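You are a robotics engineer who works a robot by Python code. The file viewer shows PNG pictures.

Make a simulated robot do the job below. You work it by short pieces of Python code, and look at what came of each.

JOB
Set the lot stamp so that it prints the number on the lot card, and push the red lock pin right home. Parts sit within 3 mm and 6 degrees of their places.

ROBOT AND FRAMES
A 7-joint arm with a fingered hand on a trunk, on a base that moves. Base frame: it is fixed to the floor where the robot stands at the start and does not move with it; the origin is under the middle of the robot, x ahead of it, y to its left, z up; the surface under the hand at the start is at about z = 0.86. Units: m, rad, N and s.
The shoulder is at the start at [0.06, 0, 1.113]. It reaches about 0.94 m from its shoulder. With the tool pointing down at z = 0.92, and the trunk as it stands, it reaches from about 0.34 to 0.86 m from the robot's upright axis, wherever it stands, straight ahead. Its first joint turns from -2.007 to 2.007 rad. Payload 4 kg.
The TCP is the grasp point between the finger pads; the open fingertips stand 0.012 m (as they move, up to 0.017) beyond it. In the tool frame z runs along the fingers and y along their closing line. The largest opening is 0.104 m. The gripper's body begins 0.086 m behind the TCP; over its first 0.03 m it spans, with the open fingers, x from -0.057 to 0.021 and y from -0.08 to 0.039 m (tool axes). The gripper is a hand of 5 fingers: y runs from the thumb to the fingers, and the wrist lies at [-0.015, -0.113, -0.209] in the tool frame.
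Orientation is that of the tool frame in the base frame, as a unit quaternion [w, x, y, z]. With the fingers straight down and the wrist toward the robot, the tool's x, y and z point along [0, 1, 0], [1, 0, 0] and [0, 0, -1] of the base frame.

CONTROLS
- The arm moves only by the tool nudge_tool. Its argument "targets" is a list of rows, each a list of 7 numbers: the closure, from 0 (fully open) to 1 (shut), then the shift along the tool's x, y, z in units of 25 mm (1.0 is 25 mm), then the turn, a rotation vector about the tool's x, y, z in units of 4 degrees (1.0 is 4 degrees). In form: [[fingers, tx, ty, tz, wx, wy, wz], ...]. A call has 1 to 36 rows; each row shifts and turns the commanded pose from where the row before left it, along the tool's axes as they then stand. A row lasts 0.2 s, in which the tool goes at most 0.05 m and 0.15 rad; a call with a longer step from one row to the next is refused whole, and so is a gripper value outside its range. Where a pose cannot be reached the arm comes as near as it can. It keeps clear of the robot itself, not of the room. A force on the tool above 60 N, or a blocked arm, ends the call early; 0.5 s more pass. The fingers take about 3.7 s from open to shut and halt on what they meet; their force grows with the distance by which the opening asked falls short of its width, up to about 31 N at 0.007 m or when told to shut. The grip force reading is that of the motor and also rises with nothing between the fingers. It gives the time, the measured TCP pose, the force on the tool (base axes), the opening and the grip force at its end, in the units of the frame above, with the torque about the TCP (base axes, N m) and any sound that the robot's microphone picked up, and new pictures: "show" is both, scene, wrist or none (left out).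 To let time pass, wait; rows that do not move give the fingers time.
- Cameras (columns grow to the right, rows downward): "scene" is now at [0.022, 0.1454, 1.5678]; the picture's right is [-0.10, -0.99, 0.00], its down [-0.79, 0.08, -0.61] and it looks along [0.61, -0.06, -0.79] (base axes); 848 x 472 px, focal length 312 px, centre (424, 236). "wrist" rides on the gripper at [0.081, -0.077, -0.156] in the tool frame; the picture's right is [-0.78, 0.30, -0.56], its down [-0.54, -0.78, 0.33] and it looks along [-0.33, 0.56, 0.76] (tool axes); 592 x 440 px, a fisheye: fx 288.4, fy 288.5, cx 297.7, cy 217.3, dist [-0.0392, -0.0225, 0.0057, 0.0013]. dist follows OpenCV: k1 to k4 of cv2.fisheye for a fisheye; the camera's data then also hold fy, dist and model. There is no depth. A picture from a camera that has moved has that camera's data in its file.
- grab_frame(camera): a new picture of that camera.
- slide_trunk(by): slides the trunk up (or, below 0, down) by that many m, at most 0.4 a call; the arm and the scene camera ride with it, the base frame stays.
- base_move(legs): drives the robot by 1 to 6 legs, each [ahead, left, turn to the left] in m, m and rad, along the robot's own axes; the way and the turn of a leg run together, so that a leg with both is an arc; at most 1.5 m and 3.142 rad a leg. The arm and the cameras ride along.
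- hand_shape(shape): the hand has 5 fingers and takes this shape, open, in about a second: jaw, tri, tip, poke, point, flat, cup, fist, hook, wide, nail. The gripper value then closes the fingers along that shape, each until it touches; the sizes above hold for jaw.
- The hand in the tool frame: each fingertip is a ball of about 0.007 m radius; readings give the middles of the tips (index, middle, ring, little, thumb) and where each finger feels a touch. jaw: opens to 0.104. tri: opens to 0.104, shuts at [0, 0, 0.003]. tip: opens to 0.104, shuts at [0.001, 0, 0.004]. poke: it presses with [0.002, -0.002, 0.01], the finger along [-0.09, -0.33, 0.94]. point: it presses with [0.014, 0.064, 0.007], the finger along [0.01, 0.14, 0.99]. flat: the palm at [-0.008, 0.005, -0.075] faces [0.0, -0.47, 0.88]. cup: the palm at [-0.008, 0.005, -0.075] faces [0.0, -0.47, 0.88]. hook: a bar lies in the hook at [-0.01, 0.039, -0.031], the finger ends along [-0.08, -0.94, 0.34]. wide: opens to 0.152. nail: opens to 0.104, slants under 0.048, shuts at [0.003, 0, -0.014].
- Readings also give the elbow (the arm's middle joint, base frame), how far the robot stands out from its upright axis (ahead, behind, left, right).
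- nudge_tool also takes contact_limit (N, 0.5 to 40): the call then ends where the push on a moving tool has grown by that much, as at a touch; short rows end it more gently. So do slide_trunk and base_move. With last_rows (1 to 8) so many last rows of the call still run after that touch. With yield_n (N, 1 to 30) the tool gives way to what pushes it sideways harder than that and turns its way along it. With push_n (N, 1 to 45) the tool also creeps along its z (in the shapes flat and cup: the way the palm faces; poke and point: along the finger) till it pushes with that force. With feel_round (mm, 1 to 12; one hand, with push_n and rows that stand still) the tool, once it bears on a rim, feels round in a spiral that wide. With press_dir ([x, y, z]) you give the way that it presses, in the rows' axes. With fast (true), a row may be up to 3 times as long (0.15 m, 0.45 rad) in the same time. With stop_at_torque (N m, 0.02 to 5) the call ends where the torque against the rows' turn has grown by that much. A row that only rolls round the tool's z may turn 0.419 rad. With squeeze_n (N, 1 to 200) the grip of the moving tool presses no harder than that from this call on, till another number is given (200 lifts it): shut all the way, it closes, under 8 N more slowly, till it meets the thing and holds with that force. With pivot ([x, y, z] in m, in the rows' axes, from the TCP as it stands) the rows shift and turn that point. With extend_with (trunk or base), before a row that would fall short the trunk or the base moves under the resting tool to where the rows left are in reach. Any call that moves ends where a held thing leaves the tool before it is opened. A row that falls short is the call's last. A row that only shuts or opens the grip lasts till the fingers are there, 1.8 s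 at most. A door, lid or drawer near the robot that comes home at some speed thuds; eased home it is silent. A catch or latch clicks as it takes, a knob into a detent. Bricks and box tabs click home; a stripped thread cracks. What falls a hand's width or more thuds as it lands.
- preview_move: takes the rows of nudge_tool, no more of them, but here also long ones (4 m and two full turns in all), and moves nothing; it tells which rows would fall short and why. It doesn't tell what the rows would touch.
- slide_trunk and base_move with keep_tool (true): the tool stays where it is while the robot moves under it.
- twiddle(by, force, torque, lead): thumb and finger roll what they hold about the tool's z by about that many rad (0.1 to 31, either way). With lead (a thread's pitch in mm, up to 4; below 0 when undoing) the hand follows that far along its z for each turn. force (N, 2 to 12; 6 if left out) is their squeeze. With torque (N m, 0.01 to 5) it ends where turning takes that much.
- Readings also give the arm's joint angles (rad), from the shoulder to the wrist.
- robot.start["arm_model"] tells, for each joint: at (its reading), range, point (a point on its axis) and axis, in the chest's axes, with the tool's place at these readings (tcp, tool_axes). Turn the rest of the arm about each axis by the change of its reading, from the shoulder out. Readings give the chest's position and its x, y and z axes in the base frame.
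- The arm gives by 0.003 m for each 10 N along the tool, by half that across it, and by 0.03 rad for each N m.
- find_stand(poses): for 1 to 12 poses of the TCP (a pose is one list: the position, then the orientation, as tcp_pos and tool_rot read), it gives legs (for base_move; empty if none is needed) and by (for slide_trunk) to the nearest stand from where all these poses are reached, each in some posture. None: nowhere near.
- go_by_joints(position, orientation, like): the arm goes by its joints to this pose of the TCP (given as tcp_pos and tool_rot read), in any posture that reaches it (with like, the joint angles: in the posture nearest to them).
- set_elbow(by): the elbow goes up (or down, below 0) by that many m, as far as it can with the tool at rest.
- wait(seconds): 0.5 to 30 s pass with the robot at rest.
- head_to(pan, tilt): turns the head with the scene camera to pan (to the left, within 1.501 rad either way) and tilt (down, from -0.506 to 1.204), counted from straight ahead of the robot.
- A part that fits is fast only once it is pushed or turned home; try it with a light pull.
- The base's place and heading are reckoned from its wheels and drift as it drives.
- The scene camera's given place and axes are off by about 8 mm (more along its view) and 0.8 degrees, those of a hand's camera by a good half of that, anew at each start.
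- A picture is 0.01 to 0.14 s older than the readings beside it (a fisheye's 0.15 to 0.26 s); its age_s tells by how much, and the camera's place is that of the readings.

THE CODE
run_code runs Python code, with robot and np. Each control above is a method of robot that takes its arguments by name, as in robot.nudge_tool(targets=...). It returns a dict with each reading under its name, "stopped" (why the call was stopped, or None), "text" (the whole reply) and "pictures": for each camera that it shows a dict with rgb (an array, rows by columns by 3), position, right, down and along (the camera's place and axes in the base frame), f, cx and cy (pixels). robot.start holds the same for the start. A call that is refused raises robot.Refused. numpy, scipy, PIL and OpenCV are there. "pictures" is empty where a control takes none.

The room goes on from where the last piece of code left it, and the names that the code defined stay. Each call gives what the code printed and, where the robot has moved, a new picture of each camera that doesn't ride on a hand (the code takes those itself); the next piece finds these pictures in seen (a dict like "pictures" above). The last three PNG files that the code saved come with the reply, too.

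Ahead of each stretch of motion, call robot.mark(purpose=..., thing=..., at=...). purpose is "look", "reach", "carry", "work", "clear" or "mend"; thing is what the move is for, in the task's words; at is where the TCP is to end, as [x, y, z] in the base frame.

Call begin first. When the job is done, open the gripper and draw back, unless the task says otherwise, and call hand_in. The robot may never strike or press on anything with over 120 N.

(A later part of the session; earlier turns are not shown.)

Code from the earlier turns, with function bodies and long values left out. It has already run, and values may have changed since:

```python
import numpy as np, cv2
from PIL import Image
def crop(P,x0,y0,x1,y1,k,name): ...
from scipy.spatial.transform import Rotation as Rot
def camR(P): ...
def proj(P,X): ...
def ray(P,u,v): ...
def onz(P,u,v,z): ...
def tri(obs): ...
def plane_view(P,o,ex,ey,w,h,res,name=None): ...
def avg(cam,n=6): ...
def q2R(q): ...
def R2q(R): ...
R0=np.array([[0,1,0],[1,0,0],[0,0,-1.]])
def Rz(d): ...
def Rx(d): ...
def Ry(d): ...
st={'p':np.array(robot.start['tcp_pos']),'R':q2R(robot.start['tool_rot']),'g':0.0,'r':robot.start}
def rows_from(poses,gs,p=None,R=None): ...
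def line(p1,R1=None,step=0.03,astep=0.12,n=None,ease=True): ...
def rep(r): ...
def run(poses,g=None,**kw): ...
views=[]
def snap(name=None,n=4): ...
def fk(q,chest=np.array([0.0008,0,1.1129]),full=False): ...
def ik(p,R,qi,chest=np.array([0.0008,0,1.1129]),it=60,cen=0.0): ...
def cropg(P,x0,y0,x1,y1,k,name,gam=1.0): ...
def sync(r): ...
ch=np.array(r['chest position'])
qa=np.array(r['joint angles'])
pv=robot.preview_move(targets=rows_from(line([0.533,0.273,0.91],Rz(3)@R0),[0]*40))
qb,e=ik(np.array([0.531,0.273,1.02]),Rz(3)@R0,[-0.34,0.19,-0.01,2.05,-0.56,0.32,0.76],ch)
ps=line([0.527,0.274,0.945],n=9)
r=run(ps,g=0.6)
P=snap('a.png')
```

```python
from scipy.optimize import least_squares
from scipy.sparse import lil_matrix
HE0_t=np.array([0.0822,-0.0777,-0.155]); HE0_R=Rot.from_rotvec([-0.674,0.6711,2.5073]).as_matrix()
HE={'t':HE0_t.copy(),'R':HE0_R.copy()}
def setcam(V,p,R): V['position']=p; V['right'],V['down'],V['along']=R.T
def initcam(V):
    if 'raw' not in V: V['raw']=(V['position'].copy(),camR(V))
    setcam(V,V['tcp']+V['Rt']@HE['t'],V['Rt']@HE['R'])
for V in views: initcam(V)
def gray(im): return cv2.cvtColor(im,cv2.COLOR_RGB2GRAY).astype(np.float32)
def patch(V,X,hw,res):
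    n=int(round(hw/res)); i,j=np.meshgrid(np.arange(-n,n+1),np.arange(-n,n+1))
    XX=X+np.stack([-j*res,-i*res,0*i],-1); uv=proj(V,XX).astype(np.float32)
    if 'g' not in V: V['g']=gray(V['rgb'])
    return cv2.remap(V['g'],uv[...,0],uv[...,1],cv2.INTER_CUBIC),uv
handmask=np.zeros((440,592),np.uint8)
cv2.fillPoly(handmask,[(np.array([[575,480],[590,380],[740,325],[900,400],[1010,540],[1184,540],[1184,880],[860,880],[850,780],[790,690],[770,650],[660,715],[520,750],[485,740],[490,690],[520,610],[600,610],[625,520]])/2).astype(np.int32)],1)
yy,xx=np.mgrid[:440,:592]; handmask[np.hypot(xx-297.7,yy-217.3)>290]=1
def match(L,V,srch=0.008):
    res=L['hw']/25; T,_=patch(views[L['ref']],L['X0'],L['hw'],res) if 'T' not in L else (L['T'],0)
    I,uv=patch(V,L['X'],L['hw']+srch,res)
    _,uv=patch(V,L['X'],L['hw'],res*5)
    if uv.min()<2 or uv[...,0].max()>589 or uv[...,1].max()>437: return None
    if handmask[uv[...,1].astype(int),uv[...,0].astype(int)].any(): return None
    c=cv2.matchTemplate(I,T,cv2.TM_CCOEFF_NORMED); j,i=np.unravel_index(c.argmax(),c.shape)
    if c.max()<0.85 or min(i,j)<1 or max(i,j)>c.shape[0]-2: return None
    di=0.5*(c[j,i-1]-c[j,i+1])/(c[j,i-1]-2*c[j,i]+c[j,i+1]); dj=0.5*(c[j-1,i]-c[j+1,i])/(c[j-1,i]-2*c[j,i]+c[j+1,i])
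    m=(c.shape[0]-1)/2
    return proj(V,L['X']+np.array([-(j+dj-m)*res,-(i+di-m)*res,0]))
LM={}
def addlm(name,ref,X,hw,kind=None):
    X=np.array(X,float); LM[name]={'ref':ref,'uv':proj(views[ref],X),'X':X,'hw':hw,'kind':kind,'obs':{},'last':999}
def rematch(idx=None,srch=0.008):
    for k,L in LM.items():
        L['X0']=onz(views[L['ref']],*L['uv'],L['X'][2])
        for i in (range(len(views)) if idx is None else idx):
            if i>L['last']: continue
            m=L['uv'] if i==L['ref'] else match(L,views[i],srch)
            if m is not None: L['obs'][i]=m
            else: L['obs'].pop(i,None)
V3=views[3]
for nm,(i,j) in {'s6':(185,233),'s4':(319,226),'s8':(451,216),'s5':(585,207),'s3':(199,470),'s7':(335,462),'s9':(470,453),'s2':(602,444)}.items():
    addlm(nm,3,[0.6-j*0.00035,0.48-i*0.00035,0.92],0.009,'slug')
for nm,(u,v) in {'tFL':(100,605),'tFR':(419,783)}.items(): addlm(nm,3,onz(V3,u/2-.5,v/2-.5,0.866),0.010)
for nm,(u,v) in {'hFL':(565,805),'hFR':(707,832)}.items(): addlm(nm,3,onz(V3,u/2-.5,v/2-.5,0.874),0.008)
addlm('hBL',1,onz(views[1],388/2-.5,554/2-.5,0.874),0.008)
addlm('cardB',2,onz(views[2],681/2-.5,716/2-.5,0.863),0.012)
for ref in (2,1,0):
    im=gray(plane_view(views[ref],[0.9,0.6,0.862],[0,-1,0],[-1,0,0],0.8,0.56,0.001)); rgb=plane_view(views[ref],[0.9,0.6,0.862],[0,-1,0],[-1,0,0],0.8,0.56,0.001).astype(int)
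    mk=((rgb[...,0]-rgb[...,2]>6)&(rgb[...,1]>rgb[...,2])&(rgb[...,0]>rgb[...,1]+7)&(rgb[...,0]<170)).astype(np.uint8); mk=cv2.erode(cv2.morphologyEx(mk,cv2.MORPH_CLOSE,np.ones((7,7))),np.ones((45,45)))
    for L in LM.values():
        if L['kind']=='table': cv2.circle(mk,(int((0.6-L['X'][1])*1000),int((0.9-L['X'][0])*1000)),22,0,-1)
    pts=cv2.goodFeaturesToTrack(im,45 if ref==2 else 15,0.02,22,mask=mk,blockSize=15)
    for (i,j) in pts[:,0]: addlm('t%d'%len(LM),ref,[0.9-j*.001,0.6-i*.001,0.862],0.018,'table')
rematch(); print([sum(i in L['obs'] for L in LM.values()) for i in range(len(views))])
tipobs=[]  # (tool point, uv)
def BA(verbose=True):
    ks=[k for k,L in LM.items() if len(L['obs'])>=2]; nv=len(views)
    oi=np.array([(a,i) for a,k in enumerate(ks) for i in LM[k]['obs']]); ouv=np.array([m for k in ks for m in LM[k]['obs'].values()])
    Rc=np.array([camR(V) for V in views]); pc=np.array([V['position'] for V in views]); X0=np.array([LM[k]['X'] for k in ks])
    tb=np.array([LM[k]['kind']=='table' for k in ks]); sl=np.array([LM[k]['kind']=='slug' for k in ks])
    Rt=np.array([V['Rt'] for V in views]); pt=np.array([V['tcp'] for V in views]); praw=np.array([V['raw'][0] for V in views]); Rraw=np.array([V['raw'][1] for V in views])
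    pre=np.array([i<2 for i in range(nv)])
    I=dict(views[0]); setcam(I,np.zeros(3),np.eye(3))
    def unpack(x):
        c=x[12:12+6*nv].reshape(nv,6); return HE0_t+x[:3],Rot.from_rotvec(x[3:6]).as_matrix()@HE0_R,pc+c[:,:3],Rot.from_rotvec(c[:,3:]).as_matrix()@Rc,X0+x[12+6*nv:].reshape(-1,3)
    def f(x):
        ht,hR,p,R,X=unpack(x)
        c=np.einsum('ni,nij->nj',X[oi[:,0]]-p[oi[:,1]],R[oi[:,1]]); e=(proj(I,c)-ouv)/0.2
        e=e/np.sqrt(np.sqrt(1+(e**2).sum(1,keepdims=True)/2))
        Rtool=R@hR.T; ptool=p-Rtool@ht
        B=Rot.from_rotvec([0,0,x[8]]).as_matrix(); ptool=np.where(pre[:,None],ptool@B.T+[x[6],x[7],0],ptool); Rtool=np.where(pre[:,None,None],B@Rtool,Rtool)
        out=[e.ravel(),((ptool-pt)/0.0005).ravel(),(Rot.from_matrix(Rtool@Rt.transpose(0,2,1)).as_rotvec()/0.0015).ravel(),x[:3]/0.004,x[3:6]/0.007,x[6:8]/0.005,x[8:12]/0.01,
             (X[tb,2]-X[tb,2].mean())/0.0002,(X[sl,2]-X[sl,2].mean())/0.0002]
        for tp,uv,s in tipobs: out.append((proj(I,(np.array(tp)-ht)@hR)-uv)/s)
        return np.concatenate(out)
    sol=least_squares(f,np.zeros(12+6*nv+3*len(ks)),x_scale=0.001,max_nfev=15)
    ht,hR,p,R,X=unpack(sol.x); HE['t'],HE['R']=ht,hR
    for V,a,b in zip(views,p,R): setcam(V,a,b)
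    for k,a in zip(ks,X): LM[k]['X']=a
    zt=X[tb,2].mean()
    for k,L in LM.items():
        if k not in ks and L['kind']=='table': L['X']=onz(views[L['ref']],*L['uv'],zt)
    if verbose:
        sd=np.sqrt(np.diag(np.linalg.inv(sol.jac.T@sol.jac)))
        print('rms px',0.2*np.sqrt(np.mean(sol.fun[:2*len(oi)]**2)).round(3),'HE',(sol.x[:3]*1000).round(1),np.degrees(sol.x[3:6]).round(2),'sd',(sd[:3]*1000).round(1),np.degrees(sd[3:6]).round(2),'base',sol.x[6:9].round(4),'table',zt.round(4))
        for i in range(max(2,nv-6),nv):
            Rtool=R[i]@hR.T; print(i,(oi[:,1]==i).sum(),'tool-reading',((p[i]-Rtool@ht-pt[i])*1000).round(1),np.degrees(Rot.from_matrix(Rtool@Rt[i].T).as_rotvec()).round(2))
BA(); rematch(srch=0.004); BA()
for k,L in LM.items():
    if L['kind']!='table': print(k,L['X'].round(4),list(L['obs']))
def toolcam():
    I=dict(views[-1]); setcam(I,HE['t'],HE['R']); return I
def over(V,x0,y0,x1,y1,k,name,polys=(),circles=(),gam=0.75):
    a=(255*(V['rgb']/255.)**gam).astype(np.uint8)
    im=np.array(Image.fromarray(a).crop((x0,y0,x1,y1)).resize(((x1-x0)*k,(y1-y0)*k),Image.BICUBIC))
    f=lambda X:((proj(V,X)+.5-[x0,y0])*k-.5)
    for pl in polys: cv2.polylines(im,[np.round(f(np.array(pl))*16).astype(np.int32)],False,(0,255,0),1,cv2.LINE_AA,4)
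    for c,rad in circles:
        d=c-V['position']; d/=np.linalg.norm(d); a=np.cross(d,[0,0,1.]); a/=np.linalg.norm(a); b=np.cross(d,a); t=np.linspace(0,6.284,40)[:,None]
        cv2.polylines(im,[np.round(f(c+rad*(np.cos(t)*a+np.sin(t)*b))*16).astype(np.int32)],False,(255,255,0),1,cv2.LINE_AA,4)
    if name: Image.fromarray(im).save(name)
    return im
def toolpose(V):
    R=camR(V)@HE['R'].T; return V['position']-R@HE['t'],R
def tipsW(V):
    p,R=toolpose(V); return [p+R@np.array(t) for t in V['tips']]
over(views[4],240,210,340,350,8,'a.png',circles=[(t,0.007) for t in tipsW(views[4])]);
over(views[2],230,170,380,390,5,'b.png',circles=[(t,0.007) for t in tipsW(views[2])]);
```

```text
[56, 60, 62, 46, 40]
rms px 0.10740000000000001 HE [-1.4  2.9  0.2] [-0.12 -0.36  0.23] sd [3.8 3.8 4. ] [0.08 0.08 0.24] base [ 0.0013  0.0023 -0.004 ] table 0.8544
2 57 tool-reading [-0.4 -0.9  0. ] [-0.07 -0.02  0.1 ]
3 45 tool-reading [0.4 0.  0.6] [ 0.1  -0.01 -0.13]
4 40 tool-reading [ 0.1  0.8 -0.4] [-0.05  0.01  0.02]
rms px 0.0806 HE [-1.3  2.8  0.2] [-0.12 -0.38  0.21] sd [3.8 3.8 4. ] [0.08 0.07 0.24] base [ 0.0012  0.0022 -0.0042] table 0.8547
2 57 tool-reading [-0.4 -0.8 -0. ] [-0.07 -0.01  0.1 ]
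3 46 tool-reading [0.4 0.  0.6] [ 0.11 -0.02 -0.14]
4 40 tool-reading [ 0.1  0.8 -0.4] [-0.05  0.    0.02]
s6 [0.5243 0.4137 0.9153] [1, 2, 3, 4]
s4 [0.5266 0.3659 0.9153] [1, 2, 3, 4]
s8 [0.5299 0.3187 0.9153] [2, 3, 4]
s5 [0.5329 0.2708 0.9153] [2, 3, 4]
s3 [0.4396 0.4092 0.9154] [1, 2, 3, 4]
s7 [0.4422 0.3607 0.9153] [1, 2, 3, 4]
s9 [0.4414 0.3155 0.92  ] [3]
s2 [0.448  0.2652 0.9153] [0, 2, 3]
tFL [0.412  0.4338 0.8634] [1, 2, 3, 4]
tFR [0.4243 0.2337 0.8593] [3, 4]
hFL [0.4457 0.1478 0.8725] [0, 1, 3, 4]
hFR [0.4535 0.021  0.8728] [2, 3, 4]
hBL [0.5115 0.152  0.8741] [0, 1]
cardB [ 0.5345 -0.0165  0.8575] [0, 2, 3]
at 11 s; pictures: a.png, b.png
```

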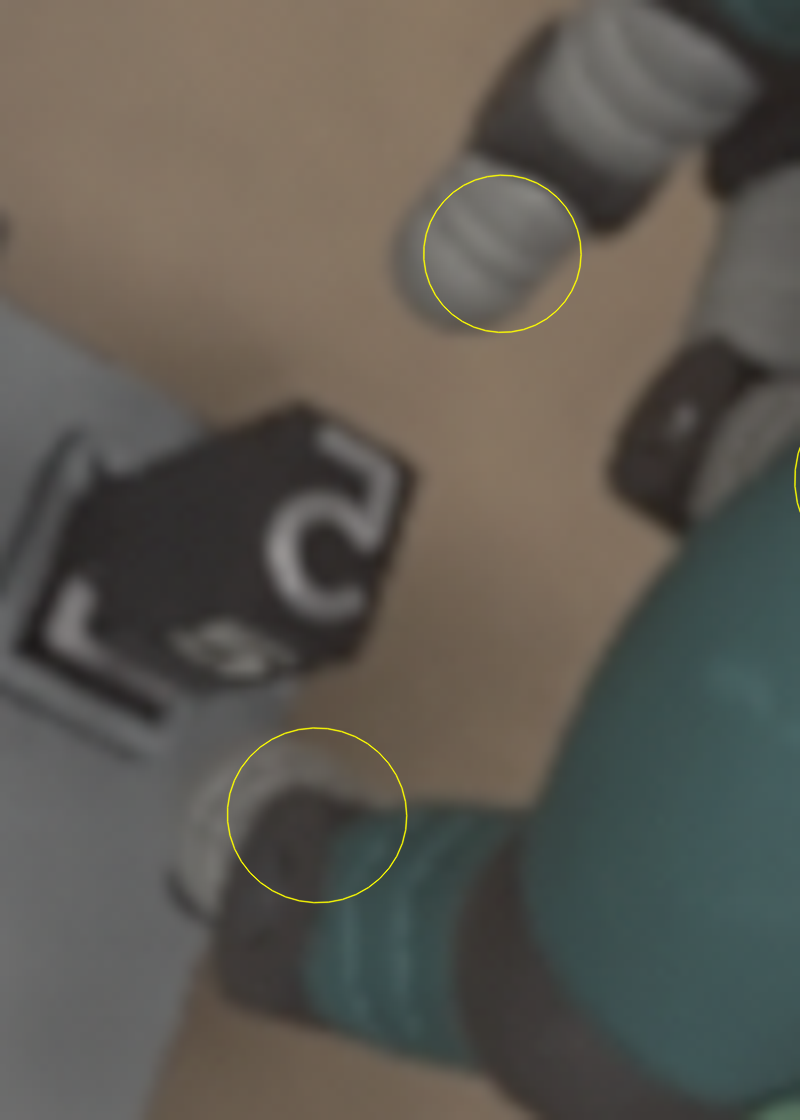

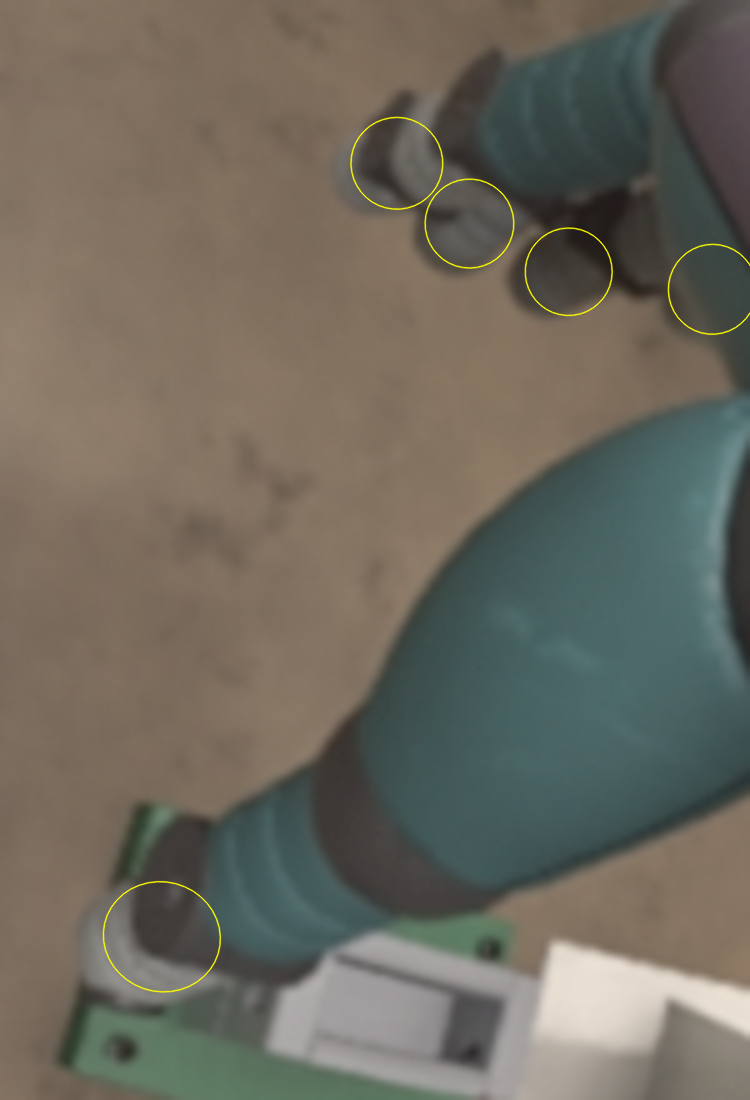

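```python
I=toolcam()
for vi,fi,d in((4,0,(-4.4,0.4)),(4,4,(-5.8,2)),(2,0,(-3.4,1)),(2,1,(-2.5,1.2)),(2,2,(-3,0.8)),(2,4,(-4.4,2.4))):
    tp=np.array(views[vi]['tips'][fi]); tipobs.append((tp,proj(I,tp)+d,1.2))
LM['s9']['X']=onz(views[3],*LM['s9']['uv'],0.9153); rematch(srch=0.004); BA()
for k,L in LM.items():
    if L['kind']!='table': print(k,L['X'].round(4),list(L['obs']))
zs=LM['s5']['X'][2]
def gridview(V,c,z,yaw,w,h,res,gam=0.6,step=0.01):
    ex=Rz(yaw)@[0,-1,0]; ey=Rz(yaw)@[-1,0,0]; o=np.array([c[0],c[1],z])-ex*w/2-ey*h/2
    im=plane_view(V,o,ex,ey,w,h,res); im=(255*(im/255.)**gam).astype(np.uint8)
    H,Wd=im.shape[:2]
    for a in np.arange(-20,21)*step:
        for b in np.arange(-20,21)*step:
            cv2.circle(im,(int(round((w/2+a)/res)),int(round((h/2+b)/res))),2 if a==0 and b==0 else 1,(0,255,0),-1)
    return im
Image.fromarray(np.vstack([np.hstack([gridview(views[v],LM[k]['X'],zs,3.5,0.036,0.04,0.0001) for k in('s5','s2','s7','s4')]) for v in(3,4)])).save('a.png')
hc=(LM['hFR']['X']+LM['hBL']['X'])/2; print(hc, np.degrees(np.arctan2(*(LM['hFR']['X']-LM['hFL']['X'])[:2]*[1,-1])))
Image.fromarray(np.vstack([np.hstack([gridview(views[v],hc,zs+0.008,3.5,0.14,0.07,0.0002) for v in vv]) for vv in((0,1),(3,4))])).save('b.png')
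```

```text
rms px 0.082 HE [-3.8  5.2 -0. ] [-0.12 -0.38  0.19] sd [0.8 0.7 1.2] [0.08 0.07 0.21] base [ 0.001   0.0021 -0.0042] table 0.8549
2 57 tool-reading [-0.4 -0.8 -0. ] [-0.07 -0.01  0.1 ]
3 46 tool-reading [ 0.3 -0.   0.6] [ 0.11 -0.01 -0.14]
4 40 tool-reading [ 0.   0.8 -0.4] [-0.05  0.    0.02]
s6 [0.5268 0.4113 0.9156] [1, 2, 3, 4]
s4 [0.5291 0.3635 0.9156] [1, 2, 3, 4]
s8 [0.5324 0.3163 0.9156] [2, 3, 4]
s5 [0.5354 0.2684 0.9156] [2, 3, 4]
s3 [0.4421 0.4068 0.9156] [1, 2, 3, 4]
s7 [0.4447 0.3582 0.9155] [1, 2, 3, 4]
s9 [0.4451 0.3124 0.9153] [3]
s2 [0.4506 0.2627 0.9155] [0, 2, 3]
tFL [0.4144 0.4313 0.8636] [1, 2, 3, 4]
tFR [0.4268 0.2312 0.8596] [3, 4]
hFL [0.4483 0.1454 0.8727] [0, 1, 3, 4]
hFR [0.4561 0.0186 0.873 ] [2, 3, 4]
hBL [0.514  0.1496 0.8743] [0, 1]
cardB [ 0.5372 -0.019   0.8577] [0, 2, 3]
[0.48507226 0.08409357 0.87367397] 3.5232305242688544
at 11 s; pictures: a.png, b.png
```

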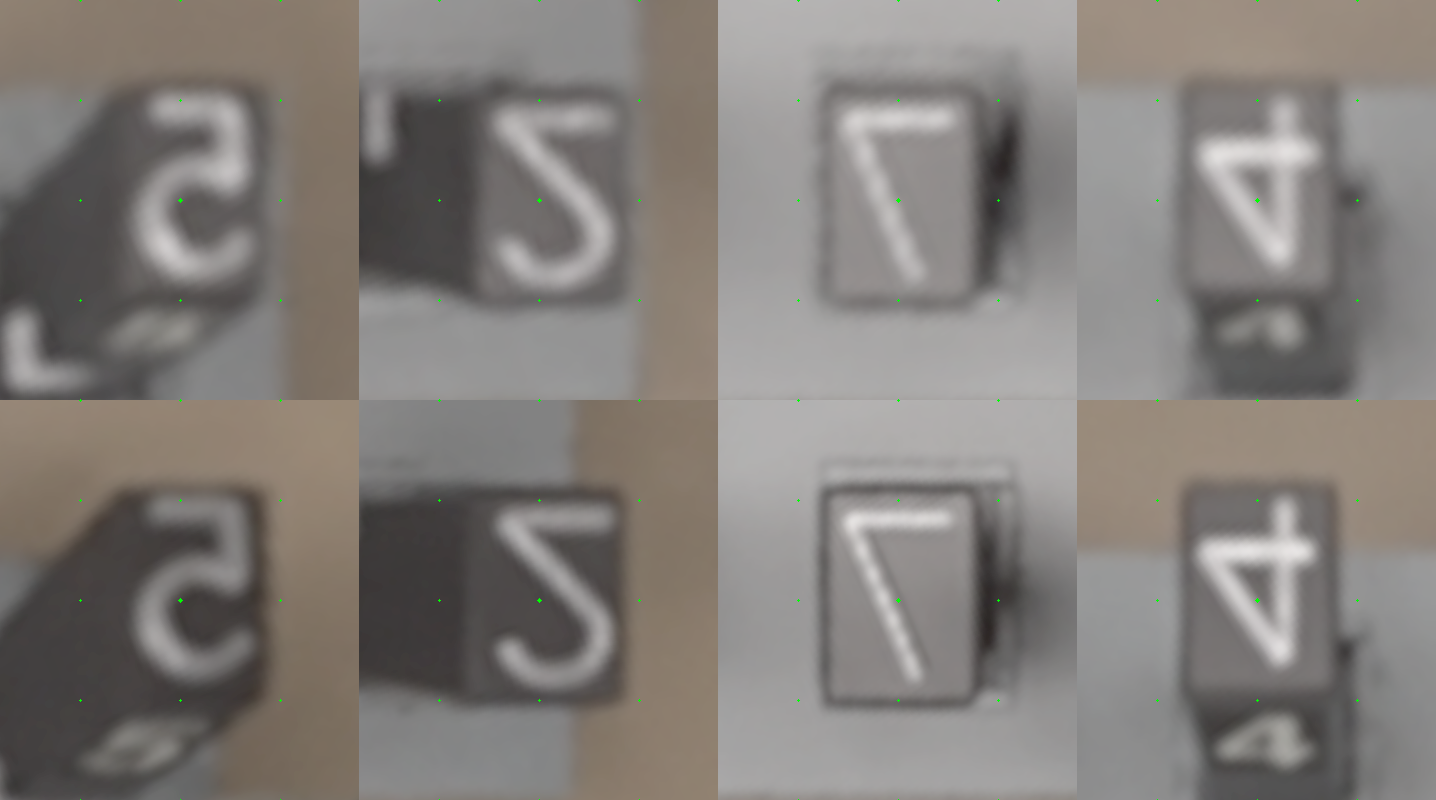

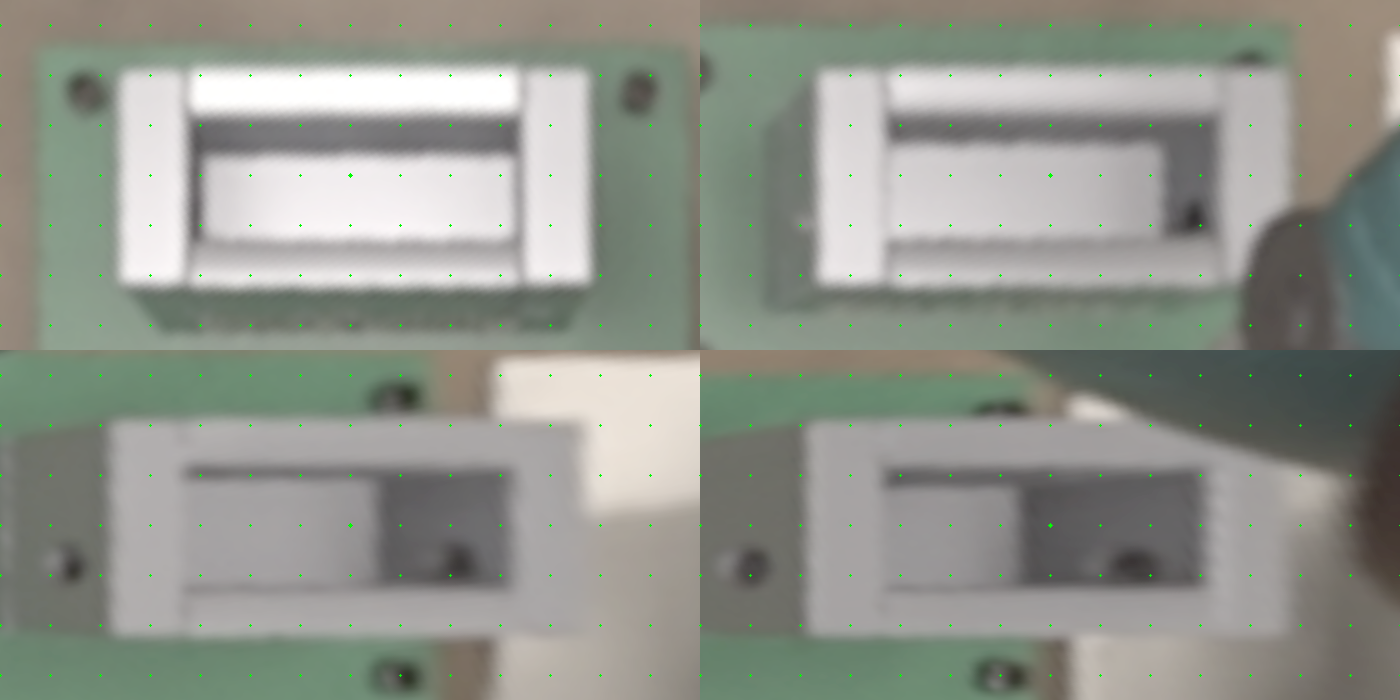

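```python
YAW=3.5; RG=Rz(YAW)@R0
SW,SD,SH=0.0157,0.022,0.056
def boxpolys(c,R,dx,dy,h):
    t=[c+R@np.array([a*dx/2,b*dy/2,0]) for a,b in((1,1),(1,-1),(-1,-1),(-1,1),(1,1))]; d=R@np.array([0,0,-h])
    return [t,[p+d for p in t]]+[[p,p+d] for p in t[:4]]
soff={'s5':[0.0005,-0.0008,0],'s2':[0.0004,-0.0007,0],'s7':[0.0004,-0.0002,0],'s4':[0.0011,-0.0001,0]}
def slugc(k): return LM[k]['X']+soff[k]
def look(name=None):
    V=snap(name); initcam(V); rematch([len(views)-1],0.005); BA(); return V
c=slugc('s5')
r=run(line(c+[0.0003,0,-0.008],RG,n=6))
V=look()
print('tool',toolpose(V)[0].round(4),'slug',slugc('s5').round(4))
over(V,210,200,360,350,7,'a.png',polys=boxpolys(slugc('s5'),Rz(YAW),SD,SW,SH)+boxpolys(LM['s8']['X'],Rz(YAW),SD,SW,SH),circles=[(t,0.007) for t in tipsW(V)]);
```

```text
{'t': 13.1, 'stopped': None, 'tcp_pos': [0.5359, 0.2681, 0.9071], 'tool_rot': [-0.002, 0.685, 0.728, -0.002], 'ft_force': [-0.7, 0.7, 0.2], 'wrist_torque': [-0.04, -0.02, -0.03], 'opening': 0.0422, 'grasp_force': 0.0, 'joint angles': [-0.778, 0.567, -0.552, 2.115, -0.761, -0.131, 1.117]}
  extra {"joints allow a turn about the tool's z of": [3.491, -6.109]}
  off mm [-0.3  0.5 -0.5] deg [-0.01  0.32 -0.01]
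view 5
rms px 0.07880000000000001 HE [-3.7  5.2  0.1] [-0.15 -0.4   0.2 ] sd [0.8 0.7 1.2] [0.07 0.07 0.21] base [ 0.0011  0.0016 -0.0038] table 0.8554
2 57 tool-reading [-0.4 -0.9 -0.1] [-0.07  0.    0.09]
3 47 tool-reading [ 0.3 -0.2  0.7] [ 0.11  0.01 -0.15]
4 40 tool-reading [ 0.   0.6 -0.1] [-0.05  0.04  0.01]
5 36 tool-reading [ 0.1  0.6 -0.3] [ 0.01 -0.12  0.04]
tool [0.536  0.2687 0.9068] slug [0.5357 0.2675 0.9163]
at 13 s; pictures: scene, a.png
```

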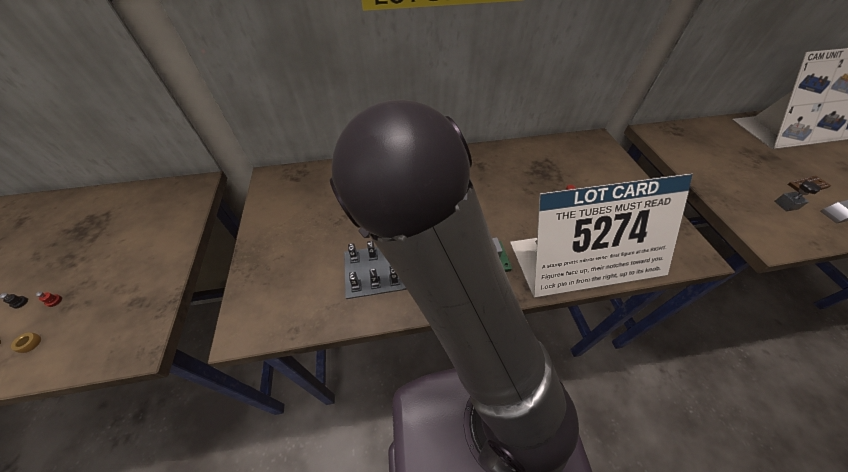

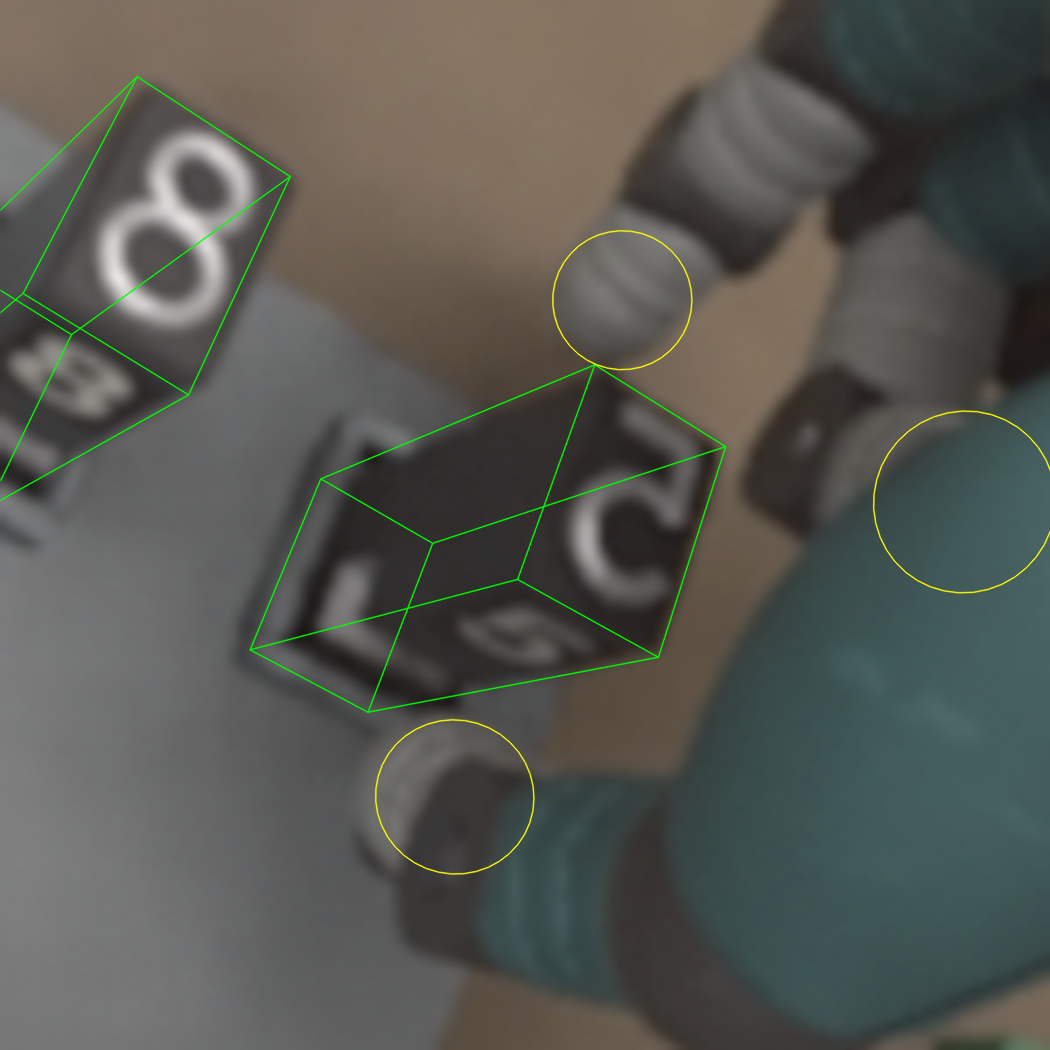

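```python
r=run([(st['p'],st['R'])],g=1.0,squeeze_n=14); print(r['text'])
LM['s5']['last']=len(views)-1
V=look()
over(V,210,200,360,350,7,'a.png',polys=boxpolys(slugc('s5'),Rz(YAW),SD,SW,SH),circles=[(t,0.007) for t in tipsW(V)]);
```

```text
{'t': 15.1, 'stopped': None, 'tcp_pos': [0.5356, 0.2682, 0.9067], 'tool_rot': [-0.002, 0.685, 0.728, -0.002], 'ft_force': [0.7, -0.1, 0.7], 'wrist_torque': [0.03, 0.0, 0.0], 'opening': 0.0193, 'grasp_force': 13.9, 'joint angles': [-0.78, 0.567, -0.553, 2.115, -0.759, -0.131, 1.117]}
  extra {'mean force': [0.1, -0.19, 0.13], 'touch': [[-0.0004, 0.0114, 0.0033], None, None, None, [0.0, -0.0112, 0.0039]], "joints allow a turn about the tool's z of": [3.491, -6.109]}
  off mm [-0.6  0.6 -0.9] deg [-0.01  0.32 -0.01]
t: 15.1
tcp_pos: [0.5356, 0.2682, 0.9067]
tool_rot: [-0.002, 0.685, 0.728, -0.002]
ft_force: [0.7, -0.1, 0.7]
mean force: [0.1, -0.19, 0.13]
wrist_torque: [0.03, 0.0, 0.0]
opening: 0.0193
grasp_force: 13.9
shape: tip
fingertips: [[0.0, 0.0147, 0.0028], [-0.0076, -0.0028, -0.0541], [-0.025, -0.0069, -0.0623], [-0.036, -0.0064, -0.0671], [0.0005, -0.0178, 0.0027]]
touch: [[-0.0004, 0.0114, 0.0033], -, -, -, [0.0, -0.0112, 0.0039]]
joint angles: [-0.78, 0.567, -0.553, 2.115, -0.759, -0.131, 1.117]
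elbow: [0.2269, 0.2732, 1.4093]
joints allow a turn about the tool's z of: [3.491, -6.109]
trunk travel left (down, up): [-0.692, 0.298]
robot x, y, heading: [0.0324, 0.1392, 0.004]
stands out: [0.544, 0.276, 0.276, 0.276]
chest position: [0.0368, 0.1422, 1.1108]
chest axes: [[1.0, 0.0018, -0.0012], [-0.0018, 1.0, -0.0013], [0.0012, 0.0013, 1.0]]
head pan, tilt: [-0.105, 0.909]
view 6
rms px 0.0766 HE [-3.7  5.1  0.2] [-0.17 -0.41  0.2 ] sd [0.8 0.7 1.2] [0.07 0.06 0.21] base [ 0.0011  0.001  -0.0036] table 0.8565
2 57 tool-reading [-0.4 -1.  -0.2] [-0.06  0.01  0.08]
3 47 tool-reading [ 0.2 -0.3  0.9] [ 0.11  0.02 -0.16]
4 40 tool-reading [0.  0.5 0.3] [-0.05  0.06  0.  ]
5 36 tool-reading [0.1 0.5 0.2] [ 0.01 -0.09  0.03]
6 36 tool-reading [ 0.1  0.2 -1.1] [ 0.   -0.11  0.03]
at 15 s; pictures: scene, a.png
```

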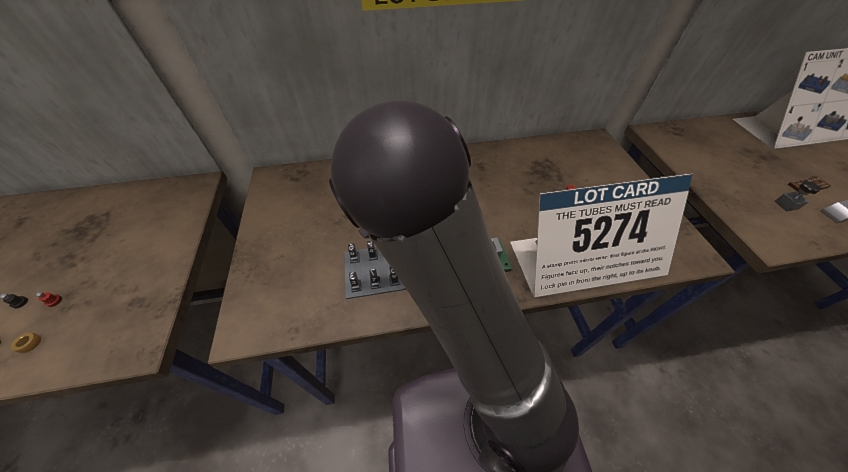

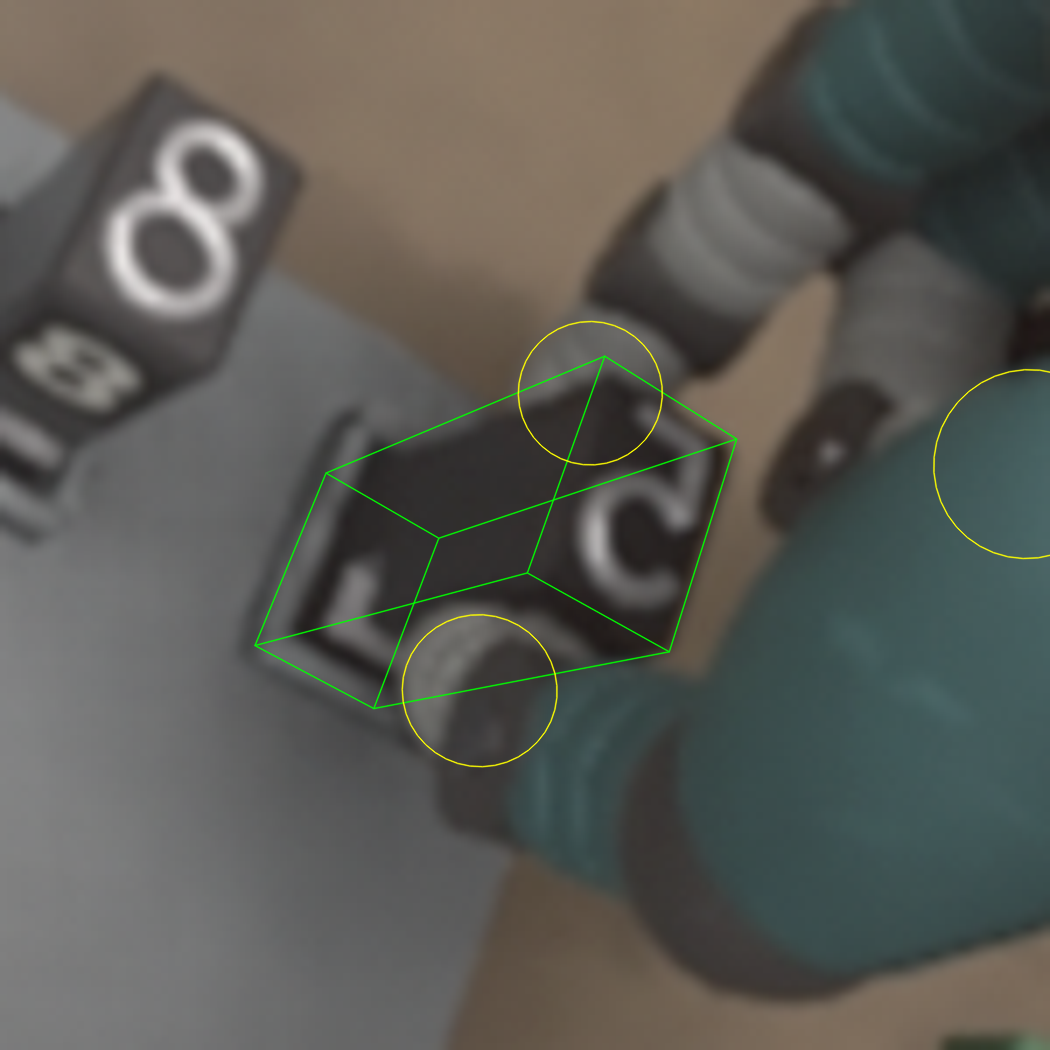

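```python
from scipy.interpolate import BSpline
def curve(ctrl,rot=None,step=0.025,astep=0.11,r0=0.0,r1=1.0,nmin=4):
    # smooth B-spline through control polygon; rot: world rotation vector applied between fractions r0..r1
    C=np.array([st['p']]+[np.array(c,float) for c in ctrl]); k=min(2,len(C)-1)
    kn=np.r_[[0]*k,np.linspace(0,1,len(C)-k+1),[1]*k]; u=np.linspace(0,1,600); Pp=BSpline(kn,C,k)(u)
    rot=np.zeros(3) if rot is None else np.array(rot,float)
    w=np.clip((u-r0)/(r1-r0),0,1); w=3*w**2-2*w**3
    ds=np.maximum(np.linalg.norm(np.diff(Pp,axis=0),axis=1)/step,np.diff(w)*np.linalg.norm(rot)/astep); s=np.r_[0,np.cumsum(ds)]
    n=int(max(nmin,np.ceil(s[-1])+3)); v=np.minimum(1,np.minimum(np.arange(1,n+1),np.arange(n,0,-1))/4); t=np.cumsum(v)/v.sum()*s[-1]
    uu=np.interp(t,s,u)
    return [(BSpline(kn,C,k)(a),Rot.from_rotvec(rot*np.interp(a,u,w)).as_matrix()@st['R']) for a in uu]
def HC():
    c=(LM['hFR']['X']+LM['hBL']['X'])/2; return c+hoff
hoff=np.array([0,-0.001,0.9223-0.87367])
def H(x,y,z): return HC()+Rz(YAW)@np.array([x,y,z])
def holderpolys(): return boxpolys(HC(),Rz(YAW),0.024,0.066,0.0256)+boxpolys(HC(),Rz(YAW),0.043,0.094,0.05)[:1]
tgt=H(0,-0.021,0.057)
robot.mark(purpose='carry',thing='type slug 5',at=list(map(float,H(0,-0.025,0.021))))
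p=st['p']
ps=curve([p+[0,0,0.085],tgt+[0,0.02,0.018],tgt])
print(np.array([a for a,b in ps]).round(3))
r=run(ps); print(r.get('touch'))
V=look('b.png')
over(V,190,200,370,380,6,'a.png',polys=holderpolys());
```

```text
[[0.536 0.267 0.914]
 [0.536 0.266 0.926]
 [0.535 0.262 0.943]
 [0.532 0.251 0.964]
 [0.527 0.234 0.98 ]
 [0.521 0.213 0.99 ]
 [0.515 0.19  0.995]
 [0.509 0.167 0.996]
 [0.503 0.143 0.996]
 [0.497 0.12  0.995]
 [0.491 0.096 0.993]
 [0.488 0.079 0.989]
 [0.486 0.068 0.984]
 [0.486 0.063 0.981]]
{'t': 17.7, 'stopped': 'stopped in row 10: the held thing left the tool; the commanded pose is now the measured one', 'tcp_pos': [0.5024, 0.142, 0.9967], 'tool_rot': [-0.003, 0.684, 0.73, -0.002], 'ft_force': [0.2, 0.5, -0.3], 'wrist_torque': [-0.01, 0.01, -0.01], 'opening': 0.0, 'grasp_force': 11.2, 'joint angles': [0.707, 0.188, 0.679, 2.222, -0.267, 0.136, 0.117]}
  extra {"joints allow a turn about the tool's z of": [0.0, -3.665], 'stopped in row 10': 'the held thing left the tool; the commanded pose is now the measured one'}
  off mm [16.3 78.9 15.7] deg [0.07 0.41 0.23]
None
view 7
rms px 0.083 HE [-3.6  5.1  0.3] [-0.2  -0.43  0.22] sd [0.7 0.7 1.2] [0.06 0.06 0.16] base [ 0.0011  0.0014 -0.0042] table 0.8566
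2 59 tool-reading [-0.5 -0.9 -0.1] [-0.09  0.04  0.1 ]
3 47 tool-reading [ 0.2 -0.3  1. ] [ 0.1   0.04 -0.14]
4 40 tool-reading [0.  0.4 0.4] [-0.05  0.07  0.02]
5 36 tool-reading [0.  0.4 0.3] [ 0.01 -0.07  0.05]
6 36 tool-reading [ 0.1  0.1 -1. ] [ 0.   -0.09  0.05]
7 48 tool-reading [ 0.1  0.3 -0.7] [ 0.03 -0.15 -0.11]
at 18 s; pictures: scene, b.png, a.png
```

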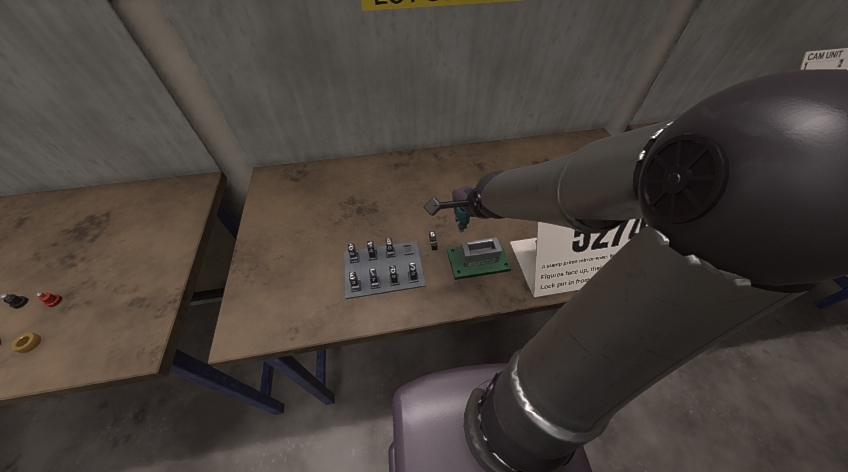

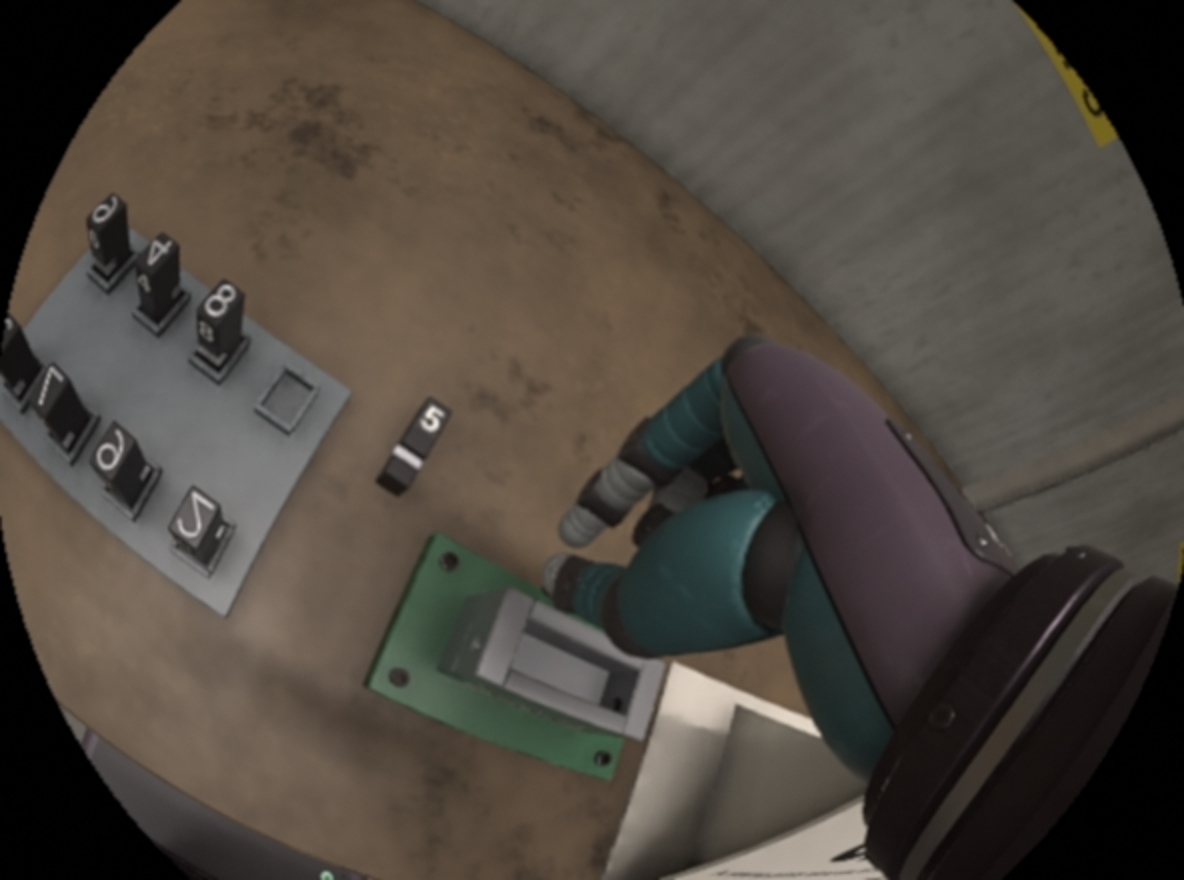

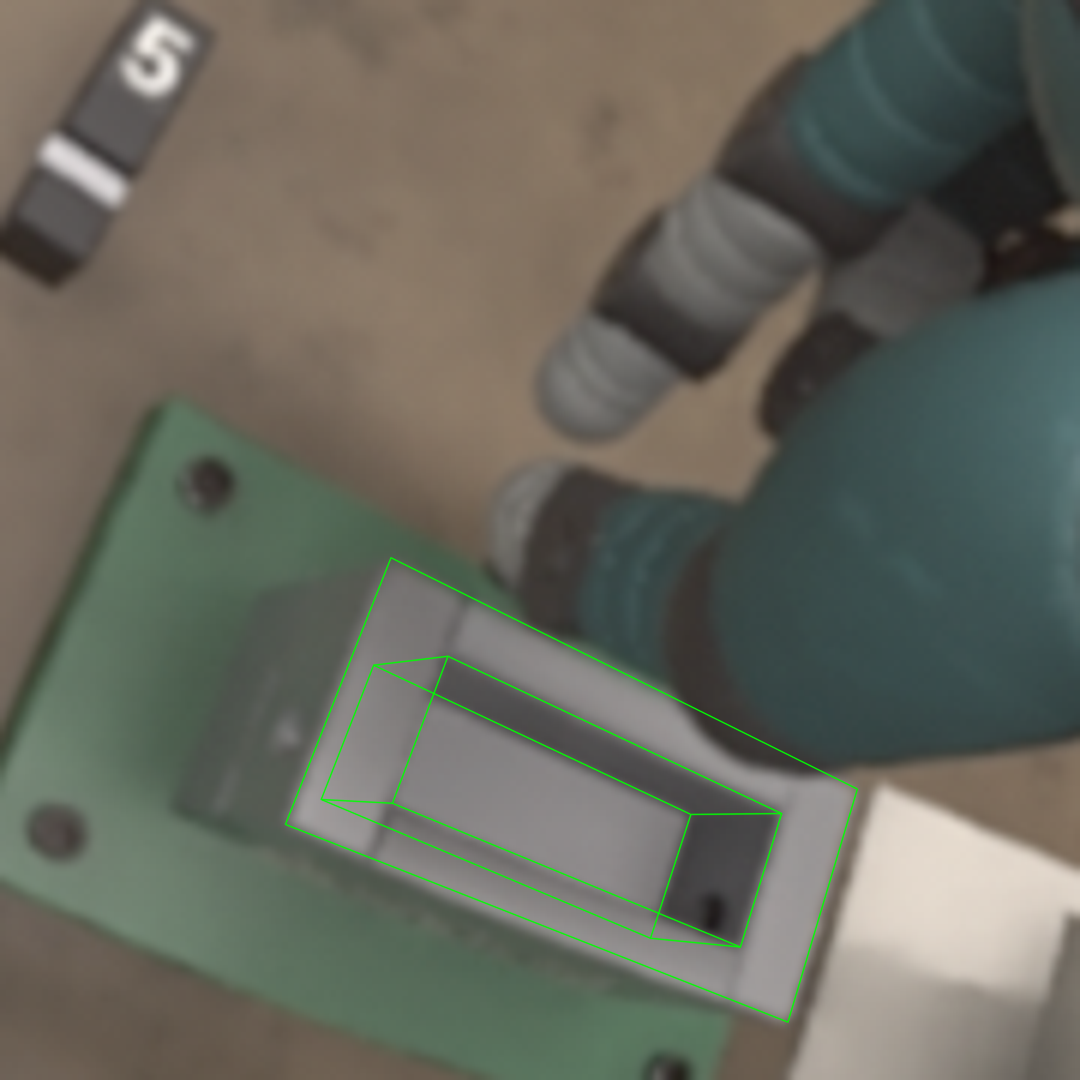

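```python
zt=np.mean([L['X'][2] for L in LM.values() if L['kind']=='table']); print(zt, LM['s7']['X'], HC())
c=onz(V,419/2-.5,440/2-.5,zt+0.022); print(c)
Image.fromarray(np.hstack([gridview(V,c,zt+0.022,0,0.06,0.09,0.0001),gridview(V,slugc('s5'),zt+0.01,YAW,0.06,0.09,0.0001)])).save('a.png')
a=over(views[5],220,210,350,340,6,None); b=over(views[6],220,210,350,340,6,None)
Image.fromarray(np.hstack([a,b])).save('b.png')
print(r['text'])
```

```text
0.8566035996235807 [0.44476786 0.35777418 0.91724193] [0.48476406 0.08390446 0.92452333]
[0.55859401 0.19580366 0.8786036 ]
t: 17.7
tcp_pos: [0.5024, 0.142, 0.9967]
tool_rot: [-0.003, 0.684, 0.73, -0.002]
ft_force: [0.2, 0.5, -0.3]
wrist_torque: [-0.01, 0.01, -0.01]
opening: 0.0
grasp_force: 11.2
shape: tip
fingertips: [[0.0008, 0.0062, 0.0045], [-0.0089, -0.004, -0.047], [-0.0245, -0.0078, -0.0548], [-0.0359, -0.008, -0.0622], [-0.0002, -0.0067, 0.0035]]
joint angles: [0.707, 0.188, 0.679, 2.222, -0.267, 0.136, 0.117]
elbow: [0.1451, 0.0996, 1.4582]
joints allow a turn about the tool's z of: [0.0, -3.665]
trunk travel left (down, up): [-0.692, 0.298]
robot x, y, heading: [0.0324, 0.1392, 0.004]
stands out: [0.511, 0.276, 0.276, 0.276]
chest position: [0.0368, 0.1409, 1.1122]
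chest axes: [[1.0, 0.0018, -0.0008], [-0.0018, 1.0, -0.0005], [0.0008, 0.0005, 1.0]]
head pan, tilt: [-0.105, 0.909]
stopped in row 10: the held thing left the tool; the commanded pose is now the measured one
at 18 s; pictures: a.png, b.png
```

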